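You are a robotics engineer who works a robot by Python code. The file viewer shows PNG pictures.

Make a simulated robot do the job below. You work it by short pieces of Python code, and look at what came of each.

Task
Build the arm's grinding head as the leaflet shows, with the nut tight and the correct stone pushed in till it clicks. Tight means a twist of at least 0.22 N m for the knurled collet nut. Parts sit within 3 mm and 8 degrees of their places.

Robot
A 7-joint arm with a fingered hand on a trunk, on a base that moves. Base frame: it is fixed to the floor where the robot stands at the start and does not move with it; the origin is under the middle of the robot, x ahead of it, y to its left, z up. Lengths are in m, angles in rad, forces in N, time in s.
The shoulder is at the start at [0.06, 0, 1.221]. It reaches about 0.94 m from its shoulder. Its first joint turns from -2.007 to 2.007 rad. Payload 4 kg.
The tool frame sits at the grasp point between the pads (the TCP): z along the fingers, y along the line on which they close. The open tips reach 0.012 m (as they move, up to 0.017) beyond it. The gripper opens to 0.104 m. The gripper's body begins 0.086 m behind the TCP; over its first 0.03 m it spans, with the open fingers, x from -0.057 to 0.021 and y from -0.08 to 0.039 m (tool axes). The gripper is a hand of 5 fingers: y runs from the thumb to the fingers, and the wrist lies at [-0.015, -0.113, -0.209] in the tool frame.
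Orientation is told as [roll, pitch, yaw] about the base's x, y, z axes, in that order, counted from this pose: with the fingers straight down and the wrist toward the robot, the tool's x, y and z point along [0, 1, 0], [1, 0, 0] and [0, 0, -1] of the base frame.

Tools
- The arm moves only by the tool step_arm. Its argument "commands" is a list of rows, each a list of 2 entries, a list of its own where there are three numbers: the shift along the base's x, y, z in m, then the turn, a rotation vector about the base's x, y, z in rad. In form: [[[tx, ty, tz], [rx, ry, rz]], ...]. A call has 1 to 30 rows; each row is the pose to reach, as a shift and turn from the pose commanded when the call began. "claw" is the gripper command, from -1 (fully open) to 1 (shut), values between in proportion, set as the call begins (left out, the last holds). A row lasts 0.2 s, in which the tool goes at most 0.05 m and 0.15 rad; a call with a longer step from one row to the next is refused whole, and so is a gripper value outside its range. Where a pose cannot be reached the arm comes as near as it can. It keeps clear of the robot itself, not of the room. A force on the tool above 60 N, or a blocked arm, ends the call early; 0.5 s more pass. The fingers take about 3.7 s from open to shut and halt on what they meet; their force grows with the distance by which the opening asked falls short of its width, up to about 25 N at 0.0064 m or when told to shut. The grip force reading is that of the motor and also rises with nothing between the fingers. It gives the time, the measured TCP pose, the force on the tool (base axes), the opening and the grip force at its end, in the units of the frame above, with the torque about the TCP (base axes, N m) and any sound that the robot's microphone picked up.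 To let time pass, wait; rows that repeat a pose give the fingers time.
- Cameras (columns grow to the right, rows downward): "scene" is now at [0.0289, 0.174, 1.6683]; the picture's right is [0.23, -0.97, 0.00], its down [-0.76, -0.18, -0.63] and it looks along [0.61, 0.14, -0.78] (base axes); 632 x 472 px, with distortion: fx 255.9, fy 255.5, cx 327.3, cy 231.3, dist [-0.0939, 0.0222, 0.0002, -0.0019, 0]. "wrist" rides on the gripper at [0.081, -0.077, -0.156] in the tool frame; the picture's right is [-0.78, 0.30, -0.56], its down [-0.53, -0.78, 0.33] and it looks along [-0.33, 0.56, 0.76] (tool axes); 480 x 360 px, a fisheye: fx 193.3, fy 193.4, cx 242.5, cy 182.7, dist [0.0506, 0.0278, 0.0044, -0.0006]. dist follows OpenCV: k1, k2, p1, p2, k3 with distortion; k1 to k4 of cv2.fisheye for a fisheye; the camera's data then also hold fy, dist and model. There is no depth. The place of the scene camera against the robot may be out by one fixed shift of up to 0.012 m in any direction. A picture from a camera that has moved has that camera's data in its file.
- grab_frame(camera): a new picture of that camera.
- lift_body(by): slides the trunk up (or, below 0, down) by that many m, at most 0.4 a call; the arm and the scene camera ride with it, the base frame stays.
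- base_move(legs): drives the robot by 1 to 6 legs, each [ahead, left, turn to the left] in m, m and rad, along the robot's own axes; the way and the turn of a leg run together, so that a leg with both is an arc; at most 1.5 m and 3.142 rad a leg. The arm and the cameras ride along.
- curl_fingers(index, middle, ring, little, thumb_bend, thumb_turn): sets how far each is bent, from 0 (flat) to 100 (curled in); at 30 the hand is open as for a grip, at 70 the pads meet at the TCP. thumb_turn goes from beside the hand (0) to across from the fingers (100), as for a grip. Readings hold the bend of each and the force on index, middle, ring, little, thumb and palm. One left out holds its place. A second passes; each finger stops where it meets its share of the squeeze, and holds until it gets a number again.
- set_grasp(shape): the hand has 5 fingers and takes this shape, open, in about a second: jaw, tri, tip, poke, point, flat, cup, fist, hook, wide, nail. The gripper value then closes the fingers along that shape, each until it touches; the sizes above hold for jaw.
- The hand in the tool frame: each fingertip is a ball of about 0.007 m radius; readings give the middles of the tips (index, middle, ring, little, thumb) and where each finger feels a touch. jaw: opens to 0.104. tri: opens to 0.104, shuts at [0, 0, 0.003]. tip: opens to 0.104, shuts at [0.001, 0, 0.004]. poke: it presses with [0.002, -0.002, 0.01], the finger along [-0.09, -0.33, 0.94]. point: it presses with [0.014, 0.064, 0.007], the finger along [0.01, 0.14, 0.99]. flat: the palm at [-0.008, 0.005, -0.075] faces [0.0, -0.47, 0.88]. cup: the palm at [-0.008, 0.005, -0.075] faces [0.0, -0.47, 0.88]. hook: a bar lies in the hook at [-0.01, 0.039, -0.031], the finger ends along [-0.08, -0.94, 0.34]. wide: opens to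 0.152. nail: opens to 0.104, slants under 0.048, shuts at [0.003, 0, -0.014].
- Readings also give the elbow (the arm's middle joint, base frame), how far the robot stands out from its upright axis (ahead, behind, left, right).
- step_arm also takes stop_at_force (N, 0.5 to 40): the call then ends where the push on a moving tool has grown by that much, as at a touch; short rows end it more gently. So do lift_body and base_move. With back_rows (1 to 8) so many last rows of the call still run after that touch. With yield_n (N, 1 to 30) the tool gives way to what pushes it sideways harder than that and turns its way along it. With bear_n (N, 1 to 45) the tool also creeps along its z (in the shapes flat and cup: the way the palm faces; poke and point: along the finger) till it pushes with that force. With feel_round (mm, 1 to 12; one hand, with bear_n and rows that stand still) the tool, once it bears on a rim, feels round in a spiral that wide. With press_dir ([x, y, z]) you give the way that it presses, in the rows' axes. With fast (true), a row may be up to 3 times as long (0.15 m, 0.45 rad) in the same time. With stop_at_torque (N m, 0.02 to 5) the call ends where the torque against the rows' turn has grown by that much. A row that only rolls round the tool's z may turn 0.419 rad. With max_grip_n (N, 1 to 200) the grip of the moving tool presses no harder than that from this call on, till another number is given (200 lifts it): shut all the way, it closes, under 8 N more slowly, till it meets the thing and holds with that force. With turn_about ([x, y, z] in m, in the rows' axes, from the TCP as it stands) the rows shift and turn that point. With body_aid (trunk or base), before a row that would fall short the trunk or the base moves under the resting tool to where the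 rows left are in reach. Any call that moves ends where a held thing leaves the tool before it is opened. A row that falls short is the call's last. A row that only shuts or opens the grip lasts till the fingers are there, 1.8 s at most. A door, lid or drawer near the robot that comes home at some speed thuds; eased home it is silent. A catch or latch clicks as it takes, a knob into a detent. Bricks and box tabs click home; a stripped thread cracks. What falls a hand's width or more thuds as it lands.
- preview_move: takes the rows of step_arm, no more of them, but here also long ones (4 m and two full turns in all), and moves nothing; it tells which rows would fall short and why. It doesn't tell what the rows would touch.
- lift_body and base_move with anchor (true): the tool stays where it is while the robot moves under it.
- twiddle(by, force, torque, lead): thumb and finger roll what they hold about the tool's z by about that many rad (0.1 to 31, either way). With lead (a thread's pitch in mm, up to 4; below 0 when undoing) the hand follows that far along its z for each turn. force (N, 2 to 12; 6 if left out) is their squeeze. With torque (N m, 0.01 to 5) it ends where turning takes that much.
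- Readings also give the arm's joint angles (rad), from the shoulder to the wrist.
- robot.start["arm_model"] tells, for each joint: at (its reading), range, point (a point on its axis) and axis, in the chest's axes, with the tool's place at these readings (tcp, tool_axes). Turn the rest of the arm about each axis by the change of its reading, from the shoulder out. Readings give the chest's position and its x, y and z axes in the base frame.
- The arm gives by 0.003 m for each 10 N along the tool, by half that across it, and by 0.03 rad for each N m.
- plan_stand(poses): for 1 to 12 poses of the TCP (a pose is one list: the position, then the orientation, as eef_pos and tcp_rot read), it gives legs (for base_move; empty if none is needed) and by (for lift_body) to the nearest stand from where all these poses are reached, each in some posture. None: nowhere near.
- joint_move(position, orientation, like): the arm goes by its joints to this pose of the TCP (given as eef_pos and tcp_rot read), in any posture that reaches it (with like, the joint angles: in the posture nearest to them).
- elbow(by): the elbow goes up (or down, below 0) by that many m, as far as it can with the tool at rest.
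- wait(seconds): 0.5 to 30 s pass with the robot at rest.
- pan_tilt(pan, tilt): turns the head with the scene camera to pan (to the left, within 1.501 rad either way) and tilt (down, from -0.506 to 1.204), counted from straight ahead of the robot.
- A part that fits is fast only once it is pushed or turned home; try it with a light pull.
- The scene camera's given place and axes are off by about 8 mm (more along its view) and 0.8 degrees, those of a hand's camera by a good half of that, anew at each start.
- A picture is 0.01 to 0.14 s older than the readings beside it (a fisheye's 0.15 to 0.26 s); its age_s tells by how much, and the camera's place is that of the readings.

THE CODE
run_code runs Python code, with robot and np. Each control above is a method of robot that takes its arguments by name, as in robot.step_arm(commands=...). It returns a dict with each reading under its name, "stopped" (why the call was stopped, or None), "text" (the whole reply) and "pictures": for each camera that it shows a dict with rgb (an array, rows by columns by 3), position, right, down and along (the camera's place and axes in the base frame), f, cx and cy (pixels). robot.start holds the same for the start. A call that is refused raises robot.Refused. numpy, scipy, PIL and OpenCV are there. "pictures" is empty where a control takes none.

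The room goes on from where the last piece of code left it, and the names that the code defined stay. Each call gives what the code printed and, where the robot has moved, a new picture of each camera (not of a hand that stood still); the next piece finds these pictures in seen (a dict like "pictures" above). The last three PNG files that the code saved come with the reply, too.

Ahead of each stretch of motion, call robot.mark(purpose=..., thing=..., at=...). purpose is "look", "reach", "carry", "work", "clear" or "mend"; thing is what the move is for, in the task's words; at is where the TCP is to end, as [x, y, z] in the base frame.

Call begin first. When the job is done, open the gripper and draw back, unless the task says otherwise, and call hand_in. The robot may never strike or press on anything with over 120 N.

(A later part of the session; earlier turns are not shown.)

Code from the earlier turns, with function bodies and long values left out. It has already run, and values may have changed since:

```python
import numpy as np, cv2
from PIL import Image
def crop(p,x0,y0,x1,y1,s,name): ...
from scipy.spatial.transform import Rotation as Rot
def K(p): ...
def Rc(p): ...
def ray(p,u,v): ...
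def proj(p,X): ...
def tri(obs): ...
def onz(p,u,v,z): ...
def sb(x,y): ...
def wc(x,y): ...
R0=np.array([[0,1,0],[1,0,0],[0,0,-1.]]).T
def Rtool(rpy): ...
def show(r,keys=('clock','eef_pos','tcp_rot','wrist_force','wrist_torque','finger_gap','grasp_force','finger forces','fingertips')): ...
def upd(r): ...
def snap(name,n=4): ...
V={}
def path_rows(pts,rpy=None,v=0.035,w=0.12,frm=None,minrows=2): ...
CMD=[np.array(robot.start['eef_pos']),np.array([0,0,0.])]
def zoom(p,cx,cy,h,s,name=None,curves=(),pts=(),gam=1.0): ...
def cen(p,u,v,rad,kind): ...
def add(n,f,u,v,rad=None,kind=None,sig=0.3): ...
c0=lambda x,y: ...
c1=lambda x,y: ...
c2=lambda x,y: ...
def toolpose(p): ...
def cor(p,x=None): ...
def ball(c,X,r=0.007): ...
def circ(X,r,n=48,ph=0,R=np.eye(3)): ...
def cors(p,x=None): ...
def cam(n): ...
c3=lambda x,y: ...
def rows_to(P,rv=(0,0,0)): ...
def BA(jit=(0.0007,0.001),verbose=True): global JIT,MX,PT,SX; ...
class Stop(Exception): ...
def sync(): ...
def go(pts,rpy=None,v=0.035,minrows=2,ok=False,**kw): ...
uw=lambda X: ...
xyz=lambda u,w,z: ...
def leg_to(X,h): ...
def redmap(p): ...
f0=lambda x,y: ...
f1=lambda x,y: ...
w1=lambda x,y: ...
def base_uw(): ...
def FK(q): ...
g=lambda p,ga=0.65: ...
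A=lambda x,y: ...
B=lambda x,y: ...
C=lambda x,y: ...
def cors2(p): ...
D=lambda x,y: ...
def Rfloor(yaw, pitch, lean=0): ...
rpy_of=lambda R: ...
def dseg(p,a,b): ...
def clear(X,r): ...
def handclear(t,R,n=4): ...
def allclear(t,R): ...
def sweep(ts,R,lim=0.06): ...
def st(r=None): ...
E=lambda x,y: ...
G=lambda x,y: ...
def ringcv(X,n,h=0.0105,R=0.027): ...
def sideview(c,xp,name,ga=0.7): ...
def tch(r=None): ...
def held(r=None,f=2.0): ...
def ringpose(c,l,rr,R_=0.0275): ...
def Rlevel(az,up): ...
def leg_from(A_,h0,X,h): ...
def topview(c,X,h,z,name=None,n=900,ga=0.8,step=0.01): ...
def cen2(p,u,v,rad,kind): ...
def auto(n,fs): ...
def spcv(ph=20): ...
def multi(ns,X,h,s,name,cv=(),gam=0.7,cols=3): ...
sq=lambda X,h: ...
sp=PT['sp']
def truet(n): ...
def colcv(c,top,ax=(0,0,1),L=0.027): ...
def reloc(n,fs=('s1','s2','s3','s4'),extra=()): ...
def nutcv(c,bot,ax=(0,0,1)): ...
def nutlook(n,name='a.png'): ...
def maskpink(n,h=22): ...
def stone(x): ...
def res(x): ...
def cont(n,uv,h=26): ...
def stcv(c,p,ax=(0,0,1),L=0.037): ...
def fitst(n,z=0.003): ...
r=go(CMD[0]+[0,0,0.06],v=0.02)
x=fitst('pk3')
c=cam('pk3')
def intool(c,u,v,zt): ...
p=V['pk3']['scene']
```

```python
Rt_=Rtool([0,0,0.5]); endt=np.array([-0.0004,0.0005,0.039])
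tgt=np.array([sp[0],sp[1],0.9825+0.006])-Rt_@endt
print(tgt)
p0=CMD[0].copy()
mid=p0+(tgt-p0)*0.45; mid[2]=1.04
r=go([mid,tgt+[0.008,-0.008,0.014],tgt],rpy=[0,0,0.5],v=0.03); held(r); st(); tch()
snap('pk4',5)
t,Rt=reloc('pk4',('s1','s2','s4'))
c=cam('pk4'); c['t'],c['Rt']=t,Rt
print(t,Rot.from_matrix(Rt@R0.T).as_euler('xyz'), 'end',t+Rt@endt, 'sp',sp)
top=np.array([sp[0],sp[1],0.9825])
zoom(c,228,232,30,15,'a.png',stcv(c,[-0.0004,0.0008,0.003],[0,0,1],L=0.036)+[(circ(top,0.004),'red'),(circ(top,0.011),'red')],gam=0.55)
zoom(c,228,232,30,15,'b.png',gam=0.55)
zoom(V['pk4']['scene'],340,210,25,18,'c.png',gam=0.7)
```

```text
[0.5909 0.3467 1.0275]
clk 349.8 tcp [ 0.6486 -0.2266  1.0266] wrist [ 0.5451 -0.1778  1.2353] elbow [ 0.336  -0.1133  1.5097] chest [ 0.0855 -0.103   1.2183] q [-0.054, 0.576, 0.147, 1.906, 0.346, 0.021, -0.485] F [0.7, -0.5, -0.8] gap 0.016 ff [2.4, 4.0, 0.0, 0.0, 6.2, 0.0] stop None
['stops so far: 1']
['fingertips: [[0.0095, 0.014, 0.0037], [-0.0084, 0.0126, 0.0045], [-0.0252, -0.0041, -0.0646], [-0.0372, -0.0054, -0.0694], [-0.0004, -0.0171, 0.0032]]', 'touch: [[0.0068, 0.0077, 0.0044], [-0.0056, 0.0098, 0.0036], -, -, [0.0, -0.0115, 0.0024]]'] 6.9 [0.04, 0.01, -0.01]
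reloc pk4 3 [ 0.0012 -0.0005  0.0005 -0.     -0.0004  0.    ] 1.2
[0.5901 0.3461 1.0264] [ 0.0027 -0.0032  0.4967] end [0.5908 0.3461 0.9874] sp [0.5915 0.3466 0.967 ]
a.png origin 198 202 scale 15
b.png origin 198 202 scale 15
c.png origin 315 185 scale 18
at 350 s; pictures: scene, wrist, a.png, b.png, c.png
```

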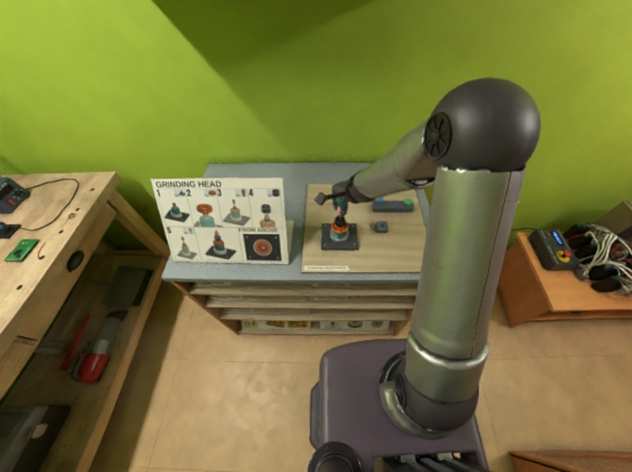

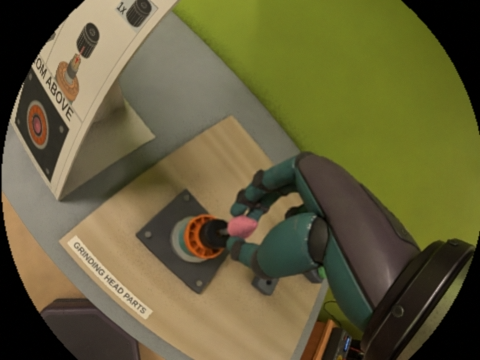

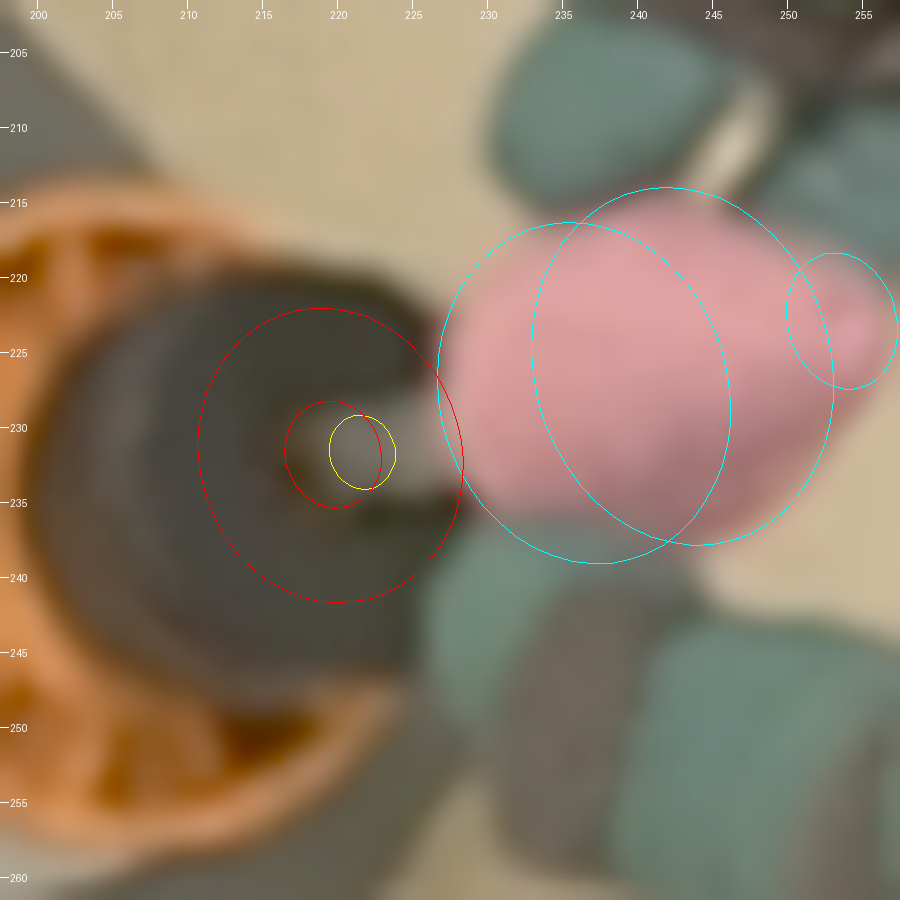

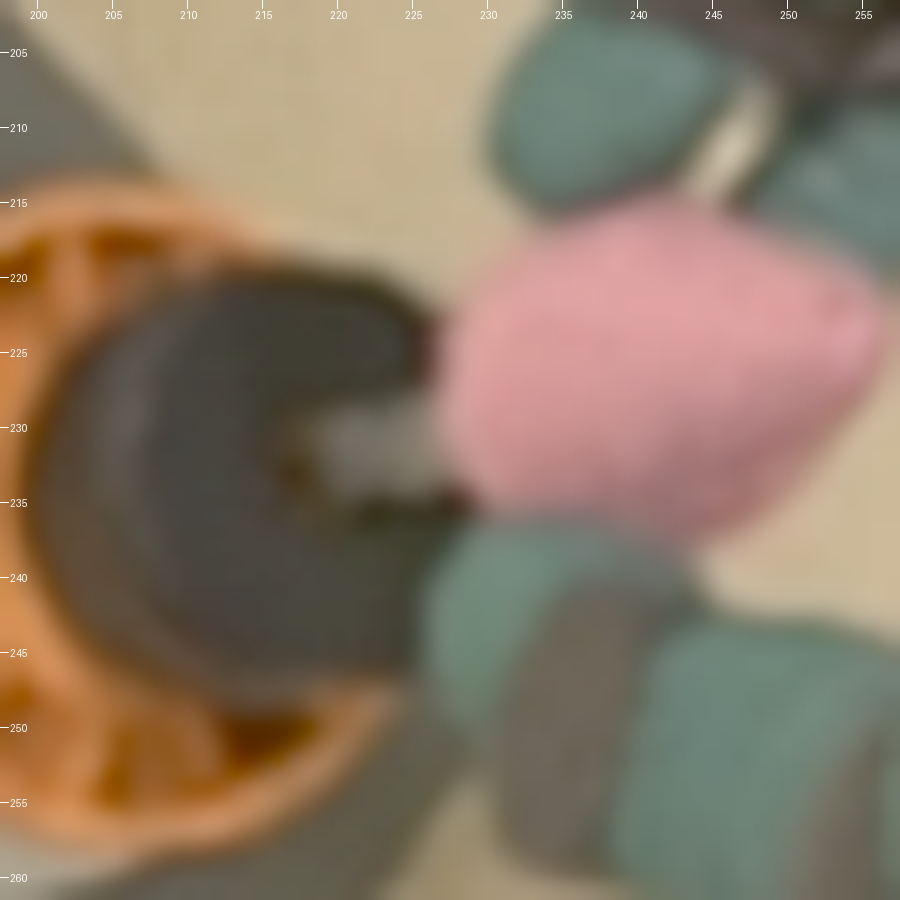

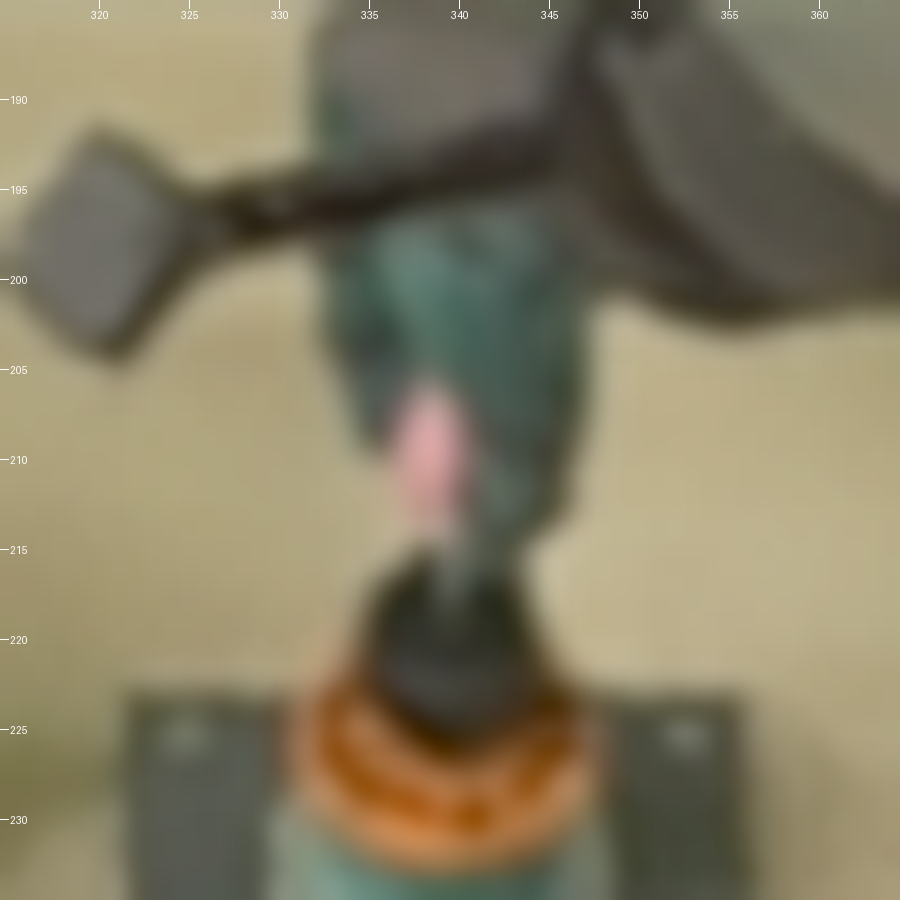

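```python
robot.mark(purpose="work",thing="pink pointed stone",at=[float(CMD[0][0]),float(CMD[0][1]),0.997])
p0=CMD[0]+[0.0005,-0.0003,0]
P=[p0+[0,0,-0.0015*i] for i in range(1,17)]
r=upd(robot.step_arm(commands=rows_to(P),stop_at_force=3)); print(r['text']); 
if r['stopped']: sync()
else: CMD[0]=P[-1]
st(); tch()
snap('pk5',4)
t,Rt=reloc('pk5',('s1','s2','s4'))
c=cam('pk5'); c['t'],c['Rt']=t,Rt
print(t,Rot.from_matrix(Rt@R0.T).as_euler('xyz'), 'end',t+Rt@endt, 'sp',sp)
zoom(c,232,230,32,14,'a.png',stcv(c,[-0.0004,0.0008,0.003],[0,0,1],L=0.036)+[(circ(top,0.004),'red'),(circ(top,0.011),'red')],gam=0.55)
zoom(V['pk5']['scene'],340,214,25,18,'c.png',gam=0.7)
```

```text
clock: 353.6
eef_pos: [0.5937, 0.3464, 1.0022]
tcp_rot: [0.002, -0.002, 0.498]
wrist_force: [0.0, 0.5, 0.5]
wrist_torque: [0.0, 0.04, -0.01]
finger_gap: 0.0167
grasp_force: 6.6
shape: tri
bend: [65.0, 65.0, 100.0, 100.0, 63.0, 100.0]
finger forces: [2.5, 4.2, 0.0, 0.0, 6.5, 0.0]
fingertips: [[0.0095, 0.014, 0.0037], [-0.009, 0.014, 0.0041], [-0.0252, -0.0041, -0.0646], [-0.0372, -0.0054, -0.0694], [0.001, -0.0157, 0.0034]]
touch: [[0.0073, 0.0106, 0.0044], [-0.0057, 0.0085, 0.0038], -, -, [0.0009, -0.0106, 0.0025]]
joint angles: [-0.024, 0.641, 0.183, 1.904, 0.332, -0.04, -0.494]
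elbow: [0.3272, 0.1743, 1.4997]
joints allow a turn about the tool's z of: [3.491, -3.491]
trunk travel left (down, up): [-0.798, 0.192]
robot x, y, heading: [0.0644, 0.12, 0.206]
stands out: [0.622, 0.276, 0.276, 0.276]
chest position: [0.0642, 0.1176, 1.2183]
chest axes: [[0.9793, 0.2025, -0.0016], [-0.2025, 0.9793, -0.0008], [0.0014, 0.0011, 1.0]]
head pan, tilt: [-0.002, 0.949]
stops so far: 1
clk 353.6 tcp [ 0.6491 -0.2261  1.0022] wrist [ 0.5456 -0.1773  1.2109] elbow [ 0.3546 -0.1083  1.4997] chest [ 0.0856 -0.1031  1.2183] q [-0.024, 0.641, 0.183, 1.904, 0.332, -0.04, -0.494] F [0.0, 0.5, 0.5] gap 0.0167 ff [2.5, 4.2, 0.0, 0.0, 6.5, 0.0] stop None
['stops so far: 1']
['fingertips: [[0.0095, 0.014, 0.0037], [-0.009, 0.014, 0.0041], [-0.0252, -0.0041, -0.0646], [-0.0372, -0.0054, -0.0694], [0.001, -0.0157, 0.0034]]', 'touch: [[0.0073, 0.0106, 0.0044], [-0.0057, 0.0085, 0.0038], -, -, [0.0009, -0.0106, 0.0025]]'] 6.6 [0.0, 0.04, -0.01]
reloc pk5 3 [ 0.0004  0.0005 -0.0003  0.0002  0.      0.0001] 0.4
[0.5915 0.3462 1.0019] [ 0.0007 -0.0027  0.5008] end [0.5922 0.3461 0.9629] sp [0.5915 0.3466 0.967 ]
a.png origin 200 198 scale 14
c.png origin 315 189 scale 18
at 354 s; pictures: scene, wrist, a.png, c.png
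```

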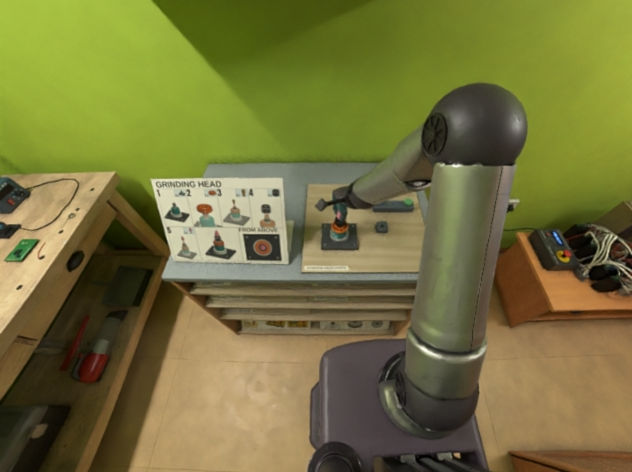

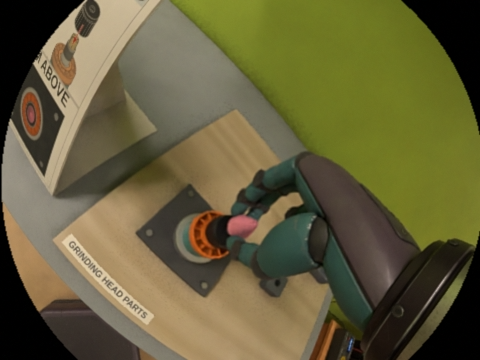

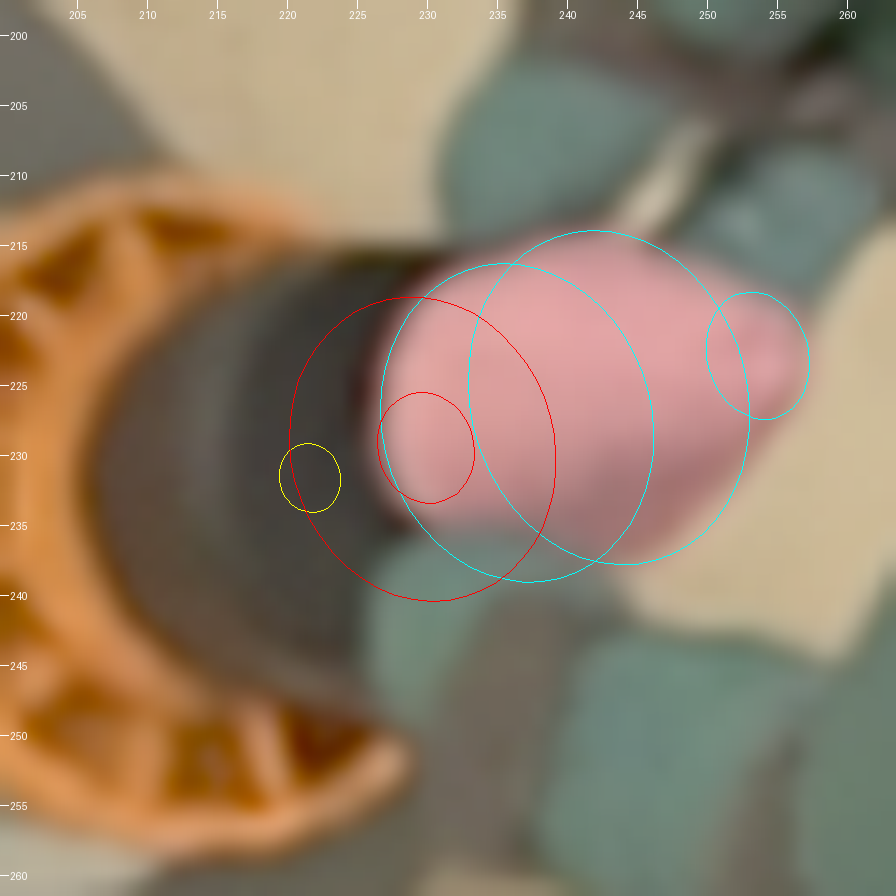

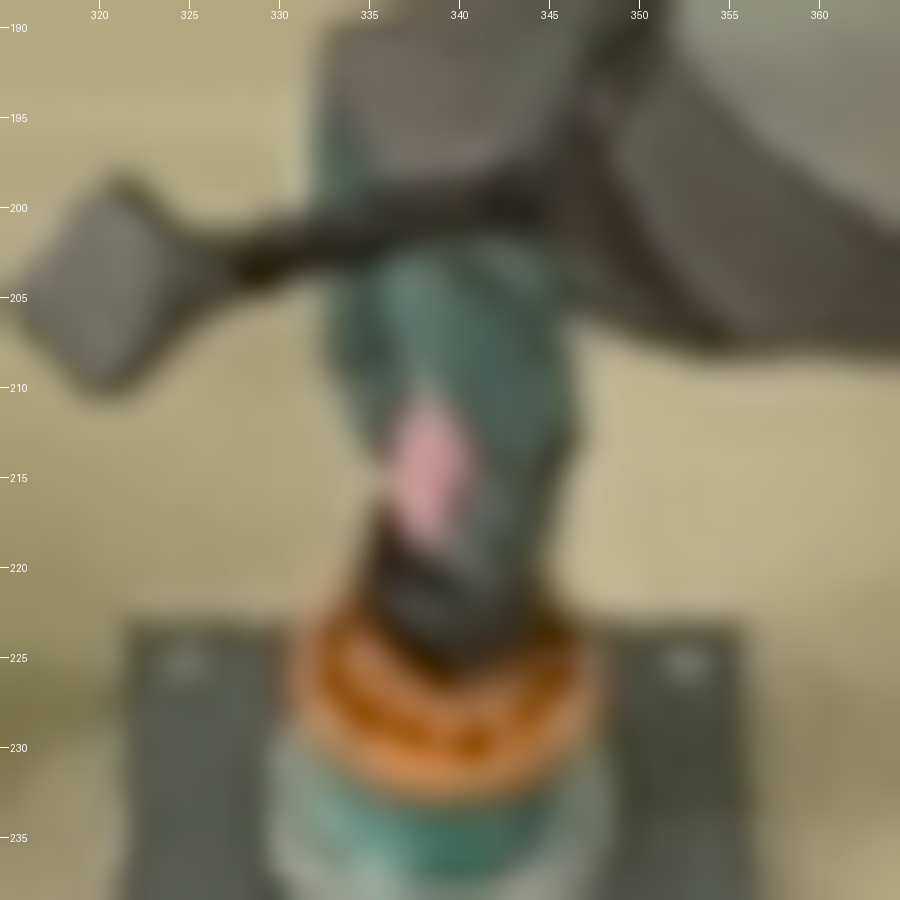

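```python
p0=CMD[0].copy()
P=[p0+[0,0,-0.001*i] for i in range(1,13)]
r=upd(robot.step_arm(commands=rows_to(P),claw=1,max_grip_n=20,stop_at_force=10)); print(r['text']); 
if r['stopped']: sync()
else: CMD[0]=P[-1]
st(); tch()
snap('pk6',4)
t,Rt=reloc('pk6',('s1','s2','s4'))
c=cam('pk6'); c['t'],c['Rt']=t,Rt
print(t,Rot.from_matrix(Rt@R0.T).as_euler('xyz'), 'end',t+Rt@endt, 'sp',sp)
zoom(c,232,230,32,14,'a.png',stcv(c,[-0.0004,0.0008,0.003],[0,0,1],L=0.036)+[(circ(top,0.004),'red'),(circ(top,0.011),'red')],gam=0.55)
zoom(V['pk6']['scene'],340,214,25,18,'c.png',gam=0.7)
```

```text
clock: 356.4
eef_pos: [0.5925, 0.3464, 0.9976]
tcp_rot: [0.003, -0.002, 0.498]
wrist_force: [0.0, 0.2, 1.5]
wrist_torque: [0.05, 0.0, -0.02]
finger_gap: 0.0146
grasp_force: 19.9
shape: tri
bend: [65.0, 66.0, 100.0, 100.0, 63.0, 100.0]
finger forces: [8.8, 12.6, 0.0, 0.0, 19.0, 0.1]
fingertips: [[0.0092, 0.0133, 0.004], [-0.0077, 0.0133, 0.003], [-0.0252, -0.0041, -0.0646], [-0.0372, -0.0054, -0.0694], [-0.0003, -0.0154, 0.0032]]
touch: [[0.0072, 0.0084, 0.0043], [-0.0063, 0.0095, 0.0034], -, -, [0.0015, -0.0113, 0.0034]]
joint angles: [-0.016, 0.653, 0.192, 1.904, 0.326, -0.052, -0.492]
elbow: [0.3264, 0.1757, 1.4941]
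joints allow a turn about the tool's z of: [3.491, -3.491]
trunk travel left (down, up): [-0.798, 0.192]
robot x, y, heading: [0.0644, 0.12, 0.206]
stands out: [0.621, 0.276, 0.276, 0.276]
chest position: [0.064, 0.1175, 1.2182]
chest axes: [[0.9793, 0.2025, -0.0013], [-0.2025, 0.9793, -0.0008], [0.0011, 0.0011, 1.0]]
head pan, tilt: [-0.002, 0.949]
heard: snap
stops so far: 1
stopped in row 12: the force on the tool changed by as much as was asked; the commanded pose now lies on the row's line, as far along as the tool got
clk 356.4 tcp [ 0.6479 -0.2263  0.9976] wrist [ 0.5444 -0.1774  1.2063] elbow [ 0.354  -0.1098  1.4941] chest [ 0.0853 -0.103   1.2182] q [-0.016, 0.653, 0.192, 1.904, 0.326, -0.052, -0.492] F [0.0, 0.2, 1.5] gap 0.0146 ff [8.8, 12.6, 0.0, 0.0, 19.0, 0.1] stop stopped in row 12: the force on the tool changed by as much as was asked; the commanded pose now lies on the row's line, as far along as the tool got
['heard: snap', 'stops so far: 1', "stopped in row 12: the force on the tool changed by as much as was asked; the commanded pose now lies on the row's line, as far along as the tool got"]
['heard: snap']
['fingertips: [[0.0092, 0.0133, 0.004], [-0.0077, 0.0133, 0.003], [-0.0252, -0.0041, -0.0646], [-0.0372, -0.0054, -0.0694], [-0.0003, -0.0154, 0.0032]]', 'touch: [[0.0072, 0.0084, 0.0043], [-0.0063, 0.0095, 0.0034], -, -, [0.0015, -0.0113, 0.0034]]'] 19.9 [0.05, 0.0, -0.02]
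reloc pk6 3 [ 0.0001 -0.     -0.0001  0.0001 -0.0001 -0.0002] 0.9
[0.5915 0.346  0.9966] [ 0.0021 -0.0022  0.4984] end [0.5922 0.346  0.9576] sp [0.5915 0.3466 0.967 ]
a.png origin 200 198 scale 14
c.png origin 315 189 scale 18
at 356 s; pictures: scene, wrist, a.png, c.png
```

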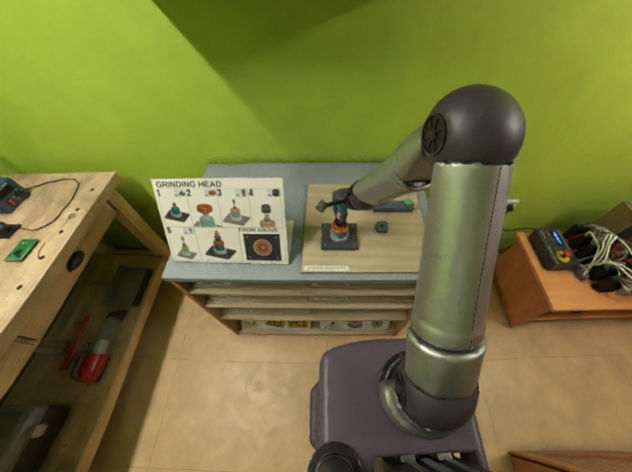

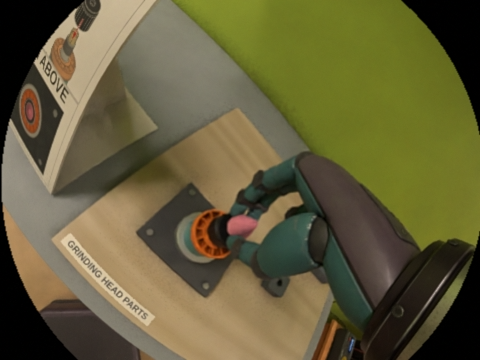

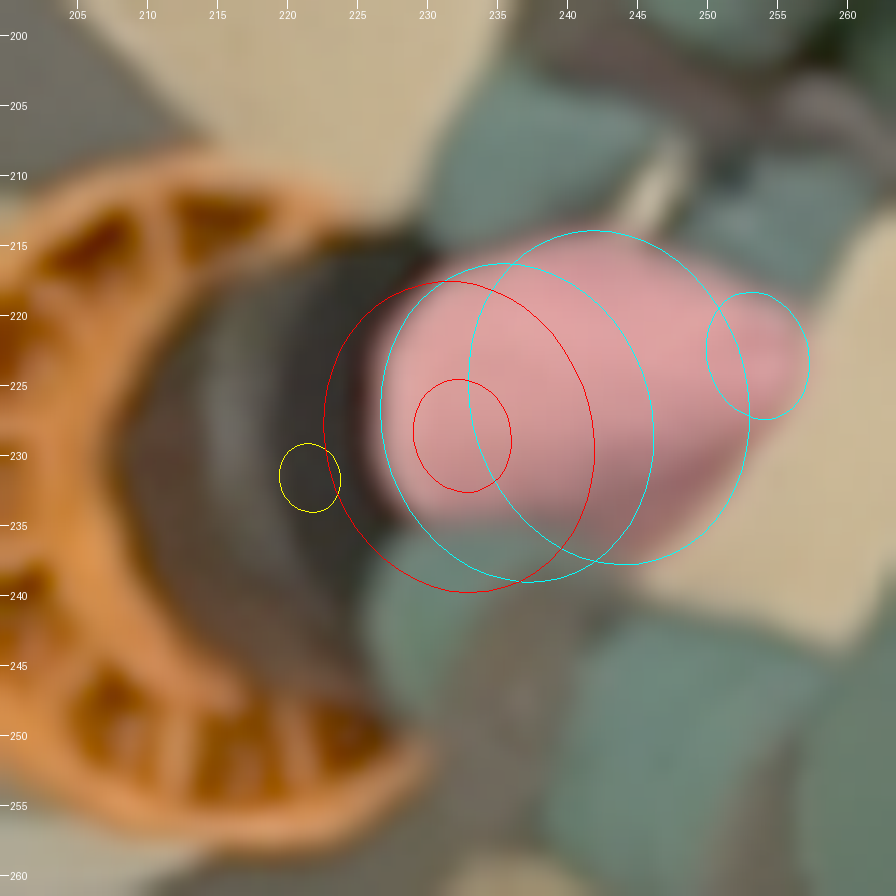

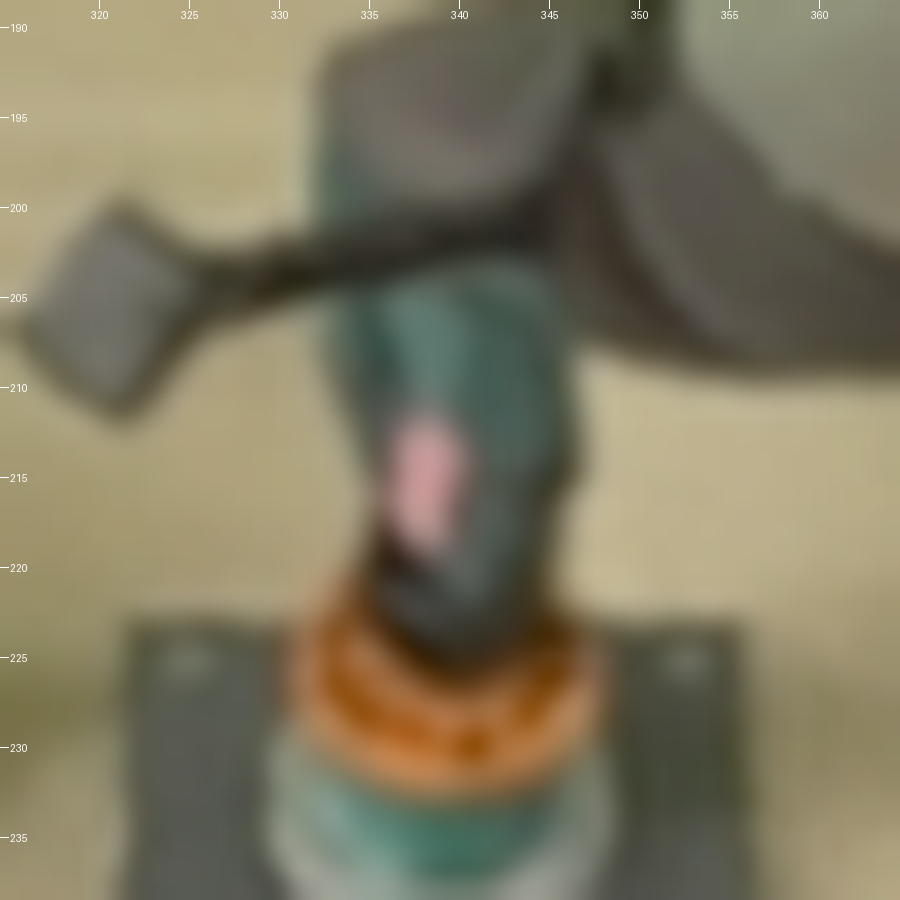

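```python
robot.mark(purpose="work",thing="pink pointed stone",at=[float(CMD[0][0]),float(CMD[0][1]),float(CMD[0][2]+0.0018)])
rows=[[[0,0,z],[0,0,0]] for z in (0.0006,0.0012,0.0018,0.0018,0.0018,0.0018)]
r=upd(robot.step_arm(commands=rows)); print(r['text']); sync()
st(); tch(); print(CMD)
```

```text
clock: 357.6
eef_pos: [0.5924, 0.3463, 0.9979]
tcp_rot: [0.003, -0.002, 0.498]
wrist_force: [0.2, 0.1, -2.7]
mean force: [0.16, 0.78, -2.65]
wrist_torque: [0.02, 0.06, -0.01]
finger_gap: 0.0142
grasp_force: 20.2
shape: tri
bend: [65.0, 66.0, 100.0, 100.0, 63.0, 100.0]
finger forces: [8.3, 12.2, 0.1, 0.0, 18.0, 0.0]
fingertips: [[0.0092, 0.0133, 0.004], [-0.0077, 0.0133, 0.003], [-0.0252, -0.0041, -0.0646], [-0.0372, -0.0054, -0.0694], [0.0009, -0.0155, 0.0035]]
touch: [[0.0075, 0.0102, 0.0031], [-0.0063, 0.0084, 0.0029], -, -, [0.0011, -0.0105, 0.003]]
joint angles: [-0.016, 0.651, 0.192, 1.906, 0.326, -0.052, -0.492]
elbow: [0.3269, 0.1754, 1.4975]
joints allow a turn about the tool's z of: [3.491, -3.491]
trunk travel left (down, up): [-0.798, 0.192]
robot x, y, heading: [0.0644, 0.12, 0.206]
stands out: [0.621, 0.276, 0.276, 0.276]
chest position: [0.0645, 0.1177, 1.2183]
chest axes: [[0.9793, 0.2025, -0.0018], [-0.2025, 0.9793, -0.0009], [0.0016, 0.0013, 1.0]]
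head pan, tilt: [-0.002, 0.949]
stops so far: 1
clk 357.6 tcp [ 0.6478 -0.2262  0.9979] wrist [ 0.5443 -0.1773  1.2066] elbow [ 0.3545 -0.1094  1.4975] chest [ 0.0859 -0.1031  1.2183] q [-0.016, 0.651, 0.192, 1.906, 0.326, -0.052, -0.492] F [0.2, 0.1, -2.7] gap 0.0142 ff [8.3, 12.2, 0.1, 0.0, 18.0, 0.0] stop None
['stops so far: 1']
['fingertips: [[0.0092, 0.0133, 0.004], [-0.0077, 0.0133, 0.003], [-0.0252, -0.0041, -0.0646], [-0.0372, -0.0054, -0.0694], [0.0009, -0.0155, 0.0035]]', 'touch: [[0.0075, 0.0102, 0.0031], [-0.0063, 0.0084, 0.0029], -, -, [0.0011, -0.0105, 0.003]]'] 20.2 [0.02, 0.06, -0.01]
[array([0.5918, 0.3459, 0.9972]), array([ 0.0017, -0.0022,  0.4979])]
at 358 s; pictures: scene, wrist
```

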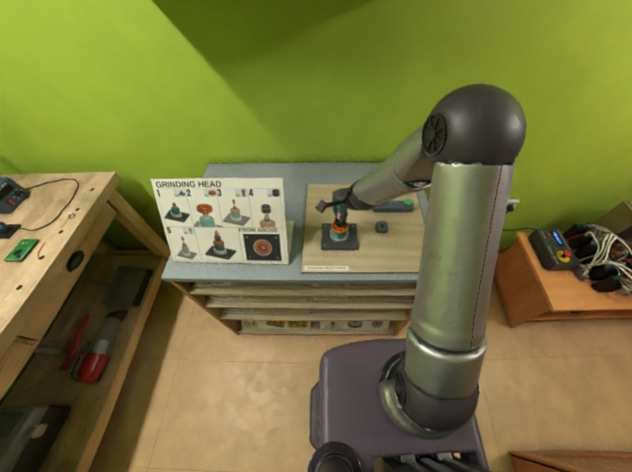

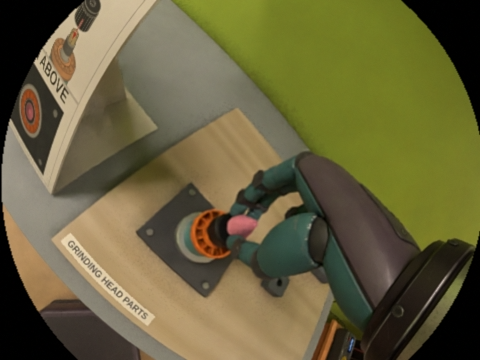

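```python
p0=CMD[0].copy()
end=p0+np.array([0.03,-0.075,0.10])
robot.mark(purpose="clear",thing="pink pointed stone",at=[float(x) for x in end])
r=upd(robot.step_arm(commands=[[[0,0,-0.0007],[0,0,0]]]*4,claw=0.1)); st(); tch(); sync()
if max(r['finger forces'])>1: raise Stop('still touching')
r=go([p0+[0,0,0.045],p0+[0.006,-0.015,0.075],end],rpy=[0,0,0.5],v=0.03,claw=-0.5); st(); tch()
snap('fin1',6)
t,Rt=reloc('fin1',('s1','s2','s3','s4'))
c=cam('fin1'); c['t'],c['Rt']=t,Rt
u,v=proj(c,np.array([sp[0],sp[1],0.965]))[0]
A=lambda z:np.array([sp[0],sp[1],z])
zoom(c,u,v,45,10,'a.png',[(circ(A(0.9885),0.011),'cyan'),(circ(A(0.9998),0.011),'cyan'),(circ(A(1.0155),0.0039),'cyan'),(circ(A(0.946),0.03),'yellow')],gam=0.7)
zoom(c,u,v,45,10,'b.png',gam=0.7)
zoom(V['fin1']['scene'],290,225,140,4,'c.png',gam=0.85)
```

```text
clk 359.4 tcp [ 0.6479 -0.2261  0.9981] wrist [ 0.5443 -0.1774  1.2068] elbow [ 0.3545 -0.1094  1.4975] chest [ 0.0856 -0.1031  1.2183] q [-0.017, 0.651, 0.19, 1.906, 0.326, -0.052, -0.492] F [-1.0, 0.5, -0.1] gap 0.0477 ff [0.0, 0.1, 0.0, 0.1, 0.1, 0.0] stop None
['stops so far: 1']
['fingertips: [[0.0079, 0.0309, 0.0039], [-0.0088, 0.03, 0.005], [-0.0248, -0.0073, -0.0555], [-0.0356, -0.0082, -0.0618], [0.0004, -0.0329, 0.0026]]'] 0.1 [-0.04, 0.01, 0.0]
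clk 361.3 tcp [ 0.6647 -0.1469  1.0965] wrist [ 0.5612 -0.0983  1.3053] elbow [ 0.2914 -0.0674  1.5336] chest [ 0.0854 -0.1026  1.2183] q [0.236, 0.449, 0.262, 1.843, 0.34, 0.258, -0.632] F [0.5, -0.2, 0.7] gap 0.0773 ff [0.0, 0.0, 0.1, 0.1, 0.0, 0.1] stop None
['stops so far: 1']
['fingertips: [[0.0093, 0.0457, 0.0047], [-0.0087, 0.0457, 0.0042], [-0.0248, -0.0073, -0.0555], [-0.0356, -0.0082, -0.0618], [-0.0002, -0.0468, 0.0028]]'] 0.1 [0.0, 0.03, -0.02]
reloc fin1 4 [ 0.0006 -0.0003  0.0003  0.0001 -0.0004 -0.0002] 2.7
a.png origin 103 161 scale 10
b.png origin 103 161 scale 10
c.png origin 150 85 scale 4
at 361 s; pictures: scene, wrist, a.png, b.png, c.png
```

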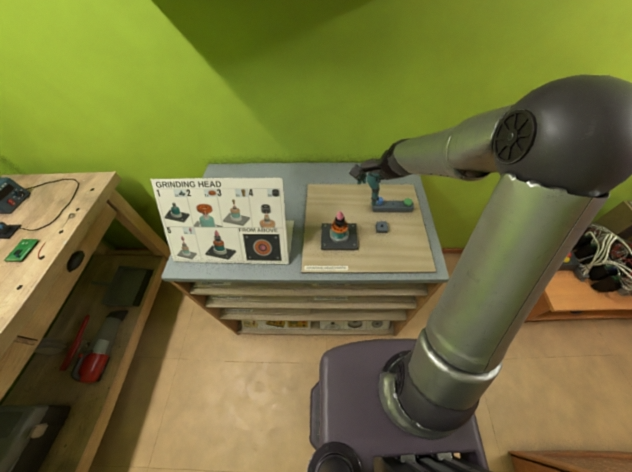

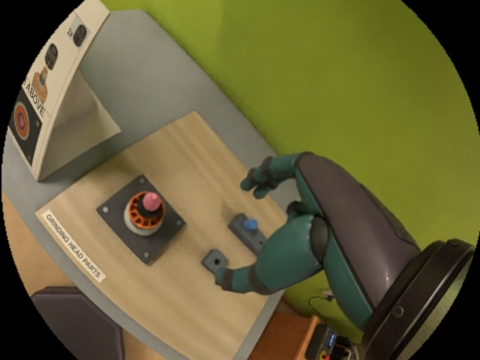

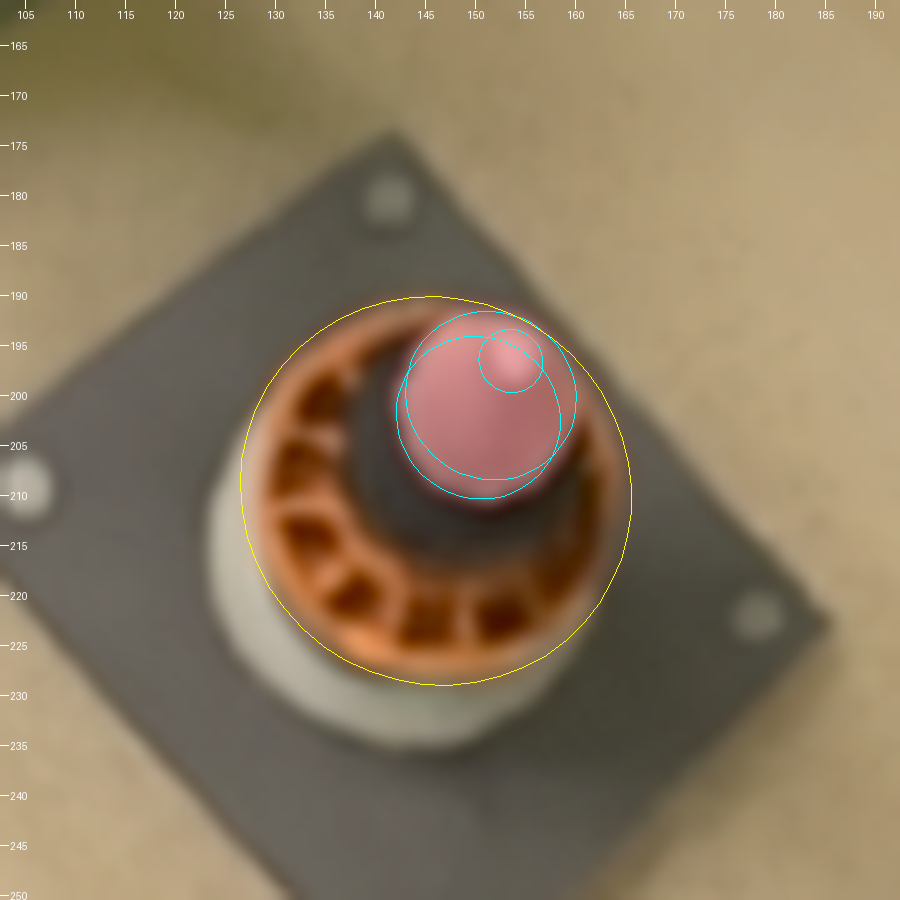

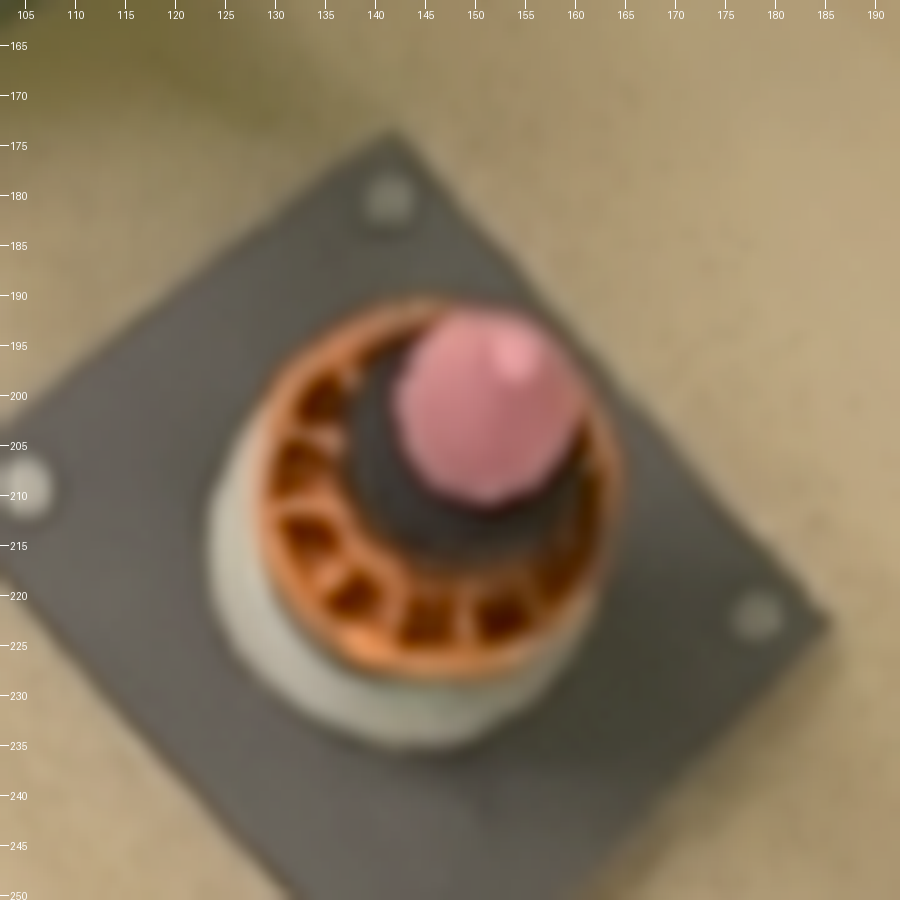

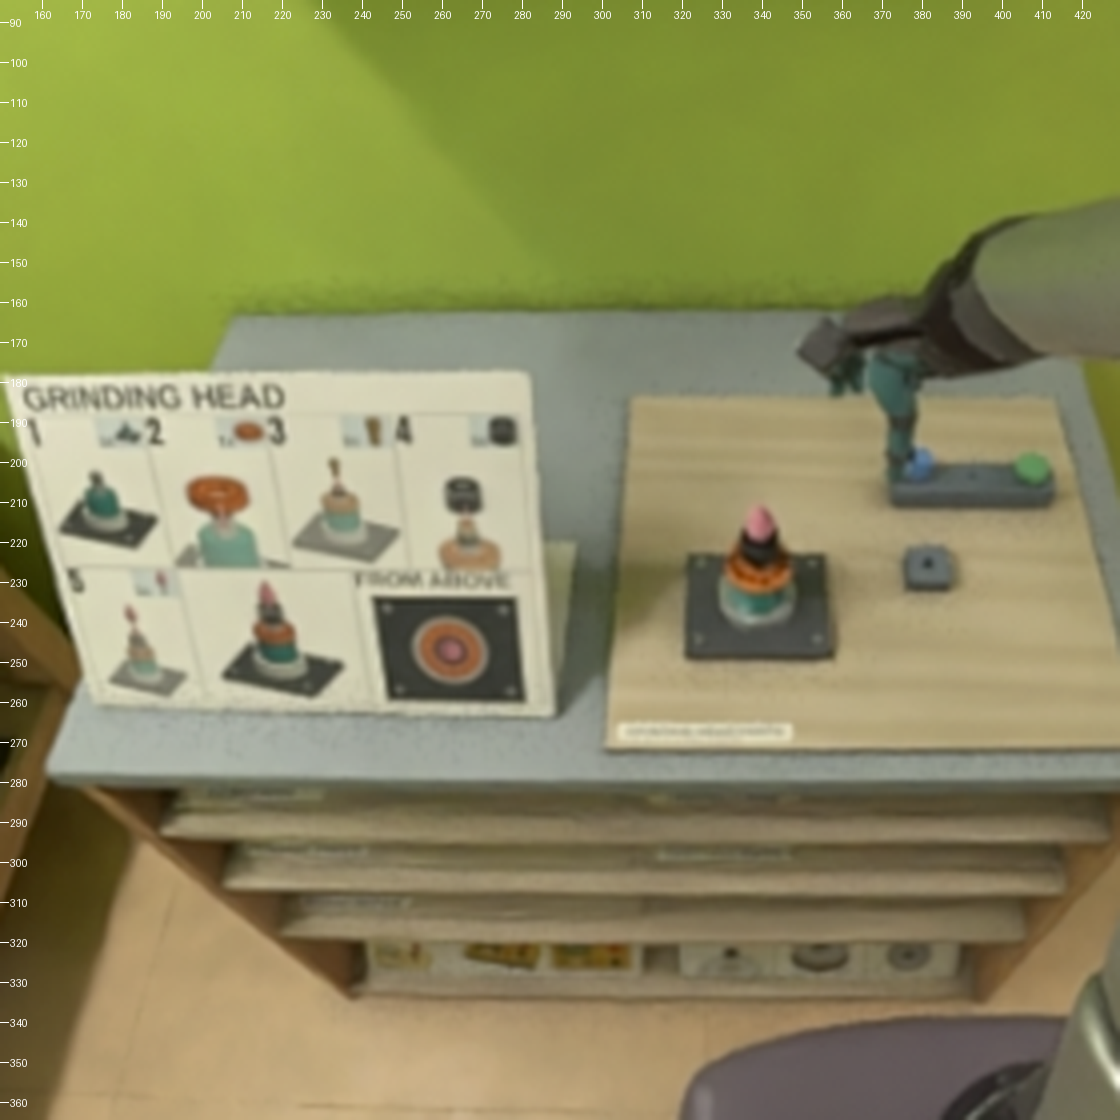

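```python
print(list(V.keys()))
a=zoom(V['pk4']['wrist'],58,95,55,8,gam=0.8)
a.save('a.png')
ks=list(V.keys())[:8]
W=Image.new('RGB',(480*4,360*2))
for i,k in enumerate(ks):
    try: W.paste(Image.fromarray(V[k]['wrist']['rgb']),((i%4)*480,(i//4)*360))
    except Exception as e: print(k,e)
W.save('b.png')
```

```text
['v0', 'v1', 'v2', 'v3', 'v4', 'v5', 'v6', 'v7', 'f0', 'v8', 'f1', 'f2', 'f3', 'f4', 'f5', 'f6', 'f7', 'f8', 'f9', 'f10', 'f11', 'f12', 'f13', 'f14', 'f15', 'f16', 'f17', 'f18', 'g0', 'g1', 'g2', 'g3', 'g4', 'g5', 'g6', 'g7', 'g8', 'g9', 'g10', 'h0', 'h1', 'c0', 'c1', 'c2', 'c3', 'c4', 'c5', 'c6', 'c7', 'n0', 'n1', 'n2', 'n3', 'n4', 'n5', 'n6', 'n7', 'n8', 'n9', 'p0', 'p1', 'p2', 'p3', 'pk3', 'pk4', 'pk5', 'pk6', 'fin1']
at 361 s; pictures: a.png, b.png
```

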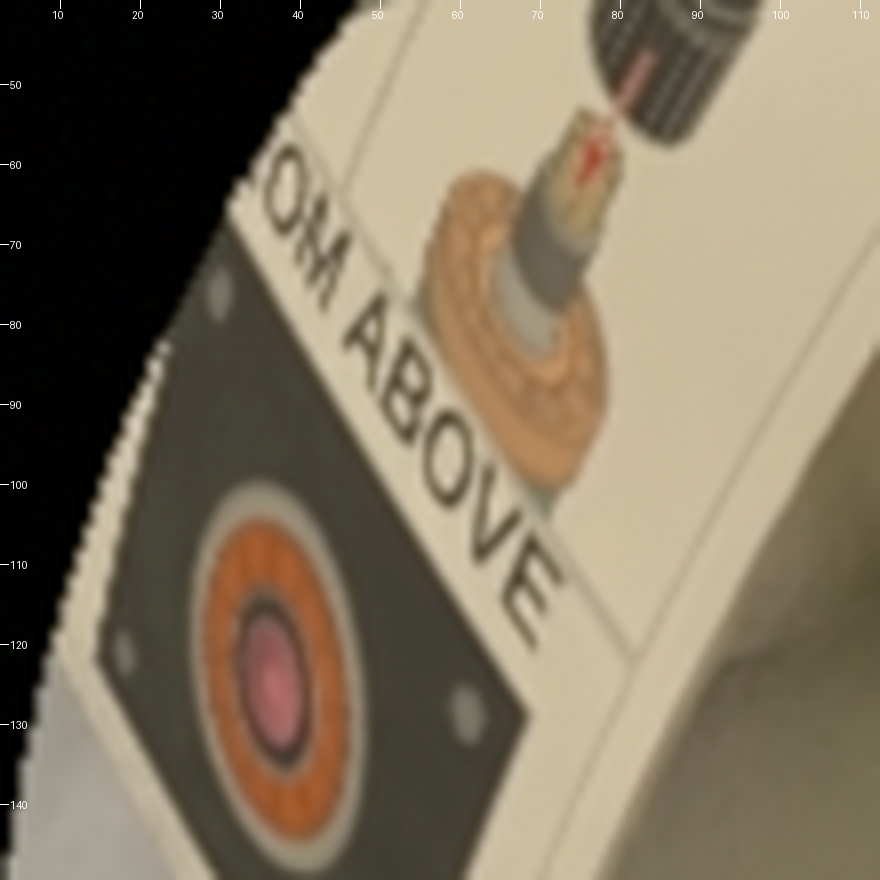

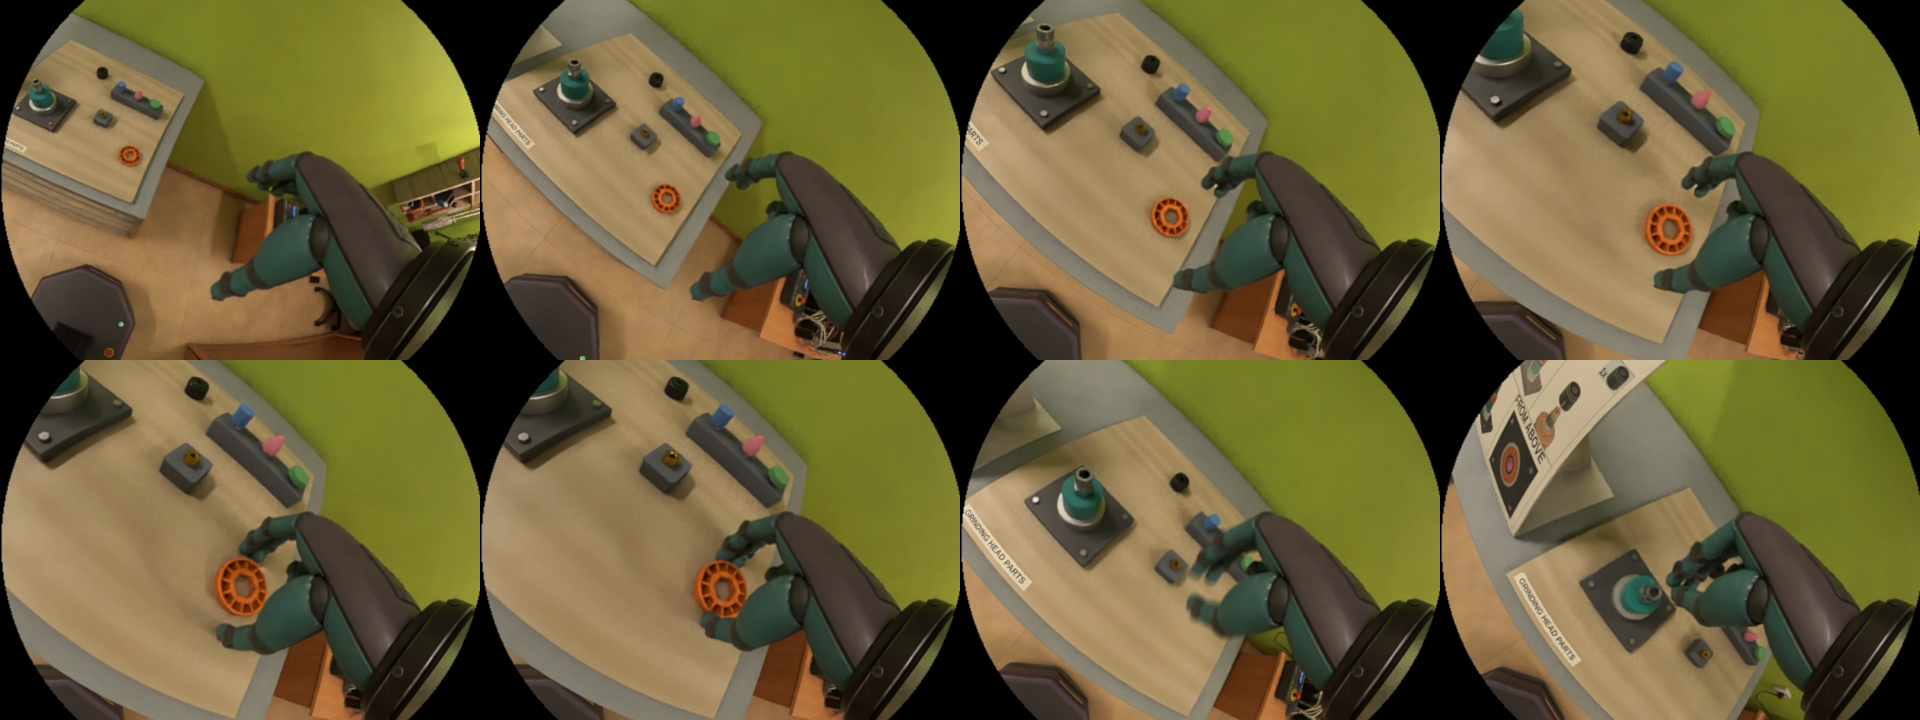

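Request:
hand_in()

```text
Handed in.
```

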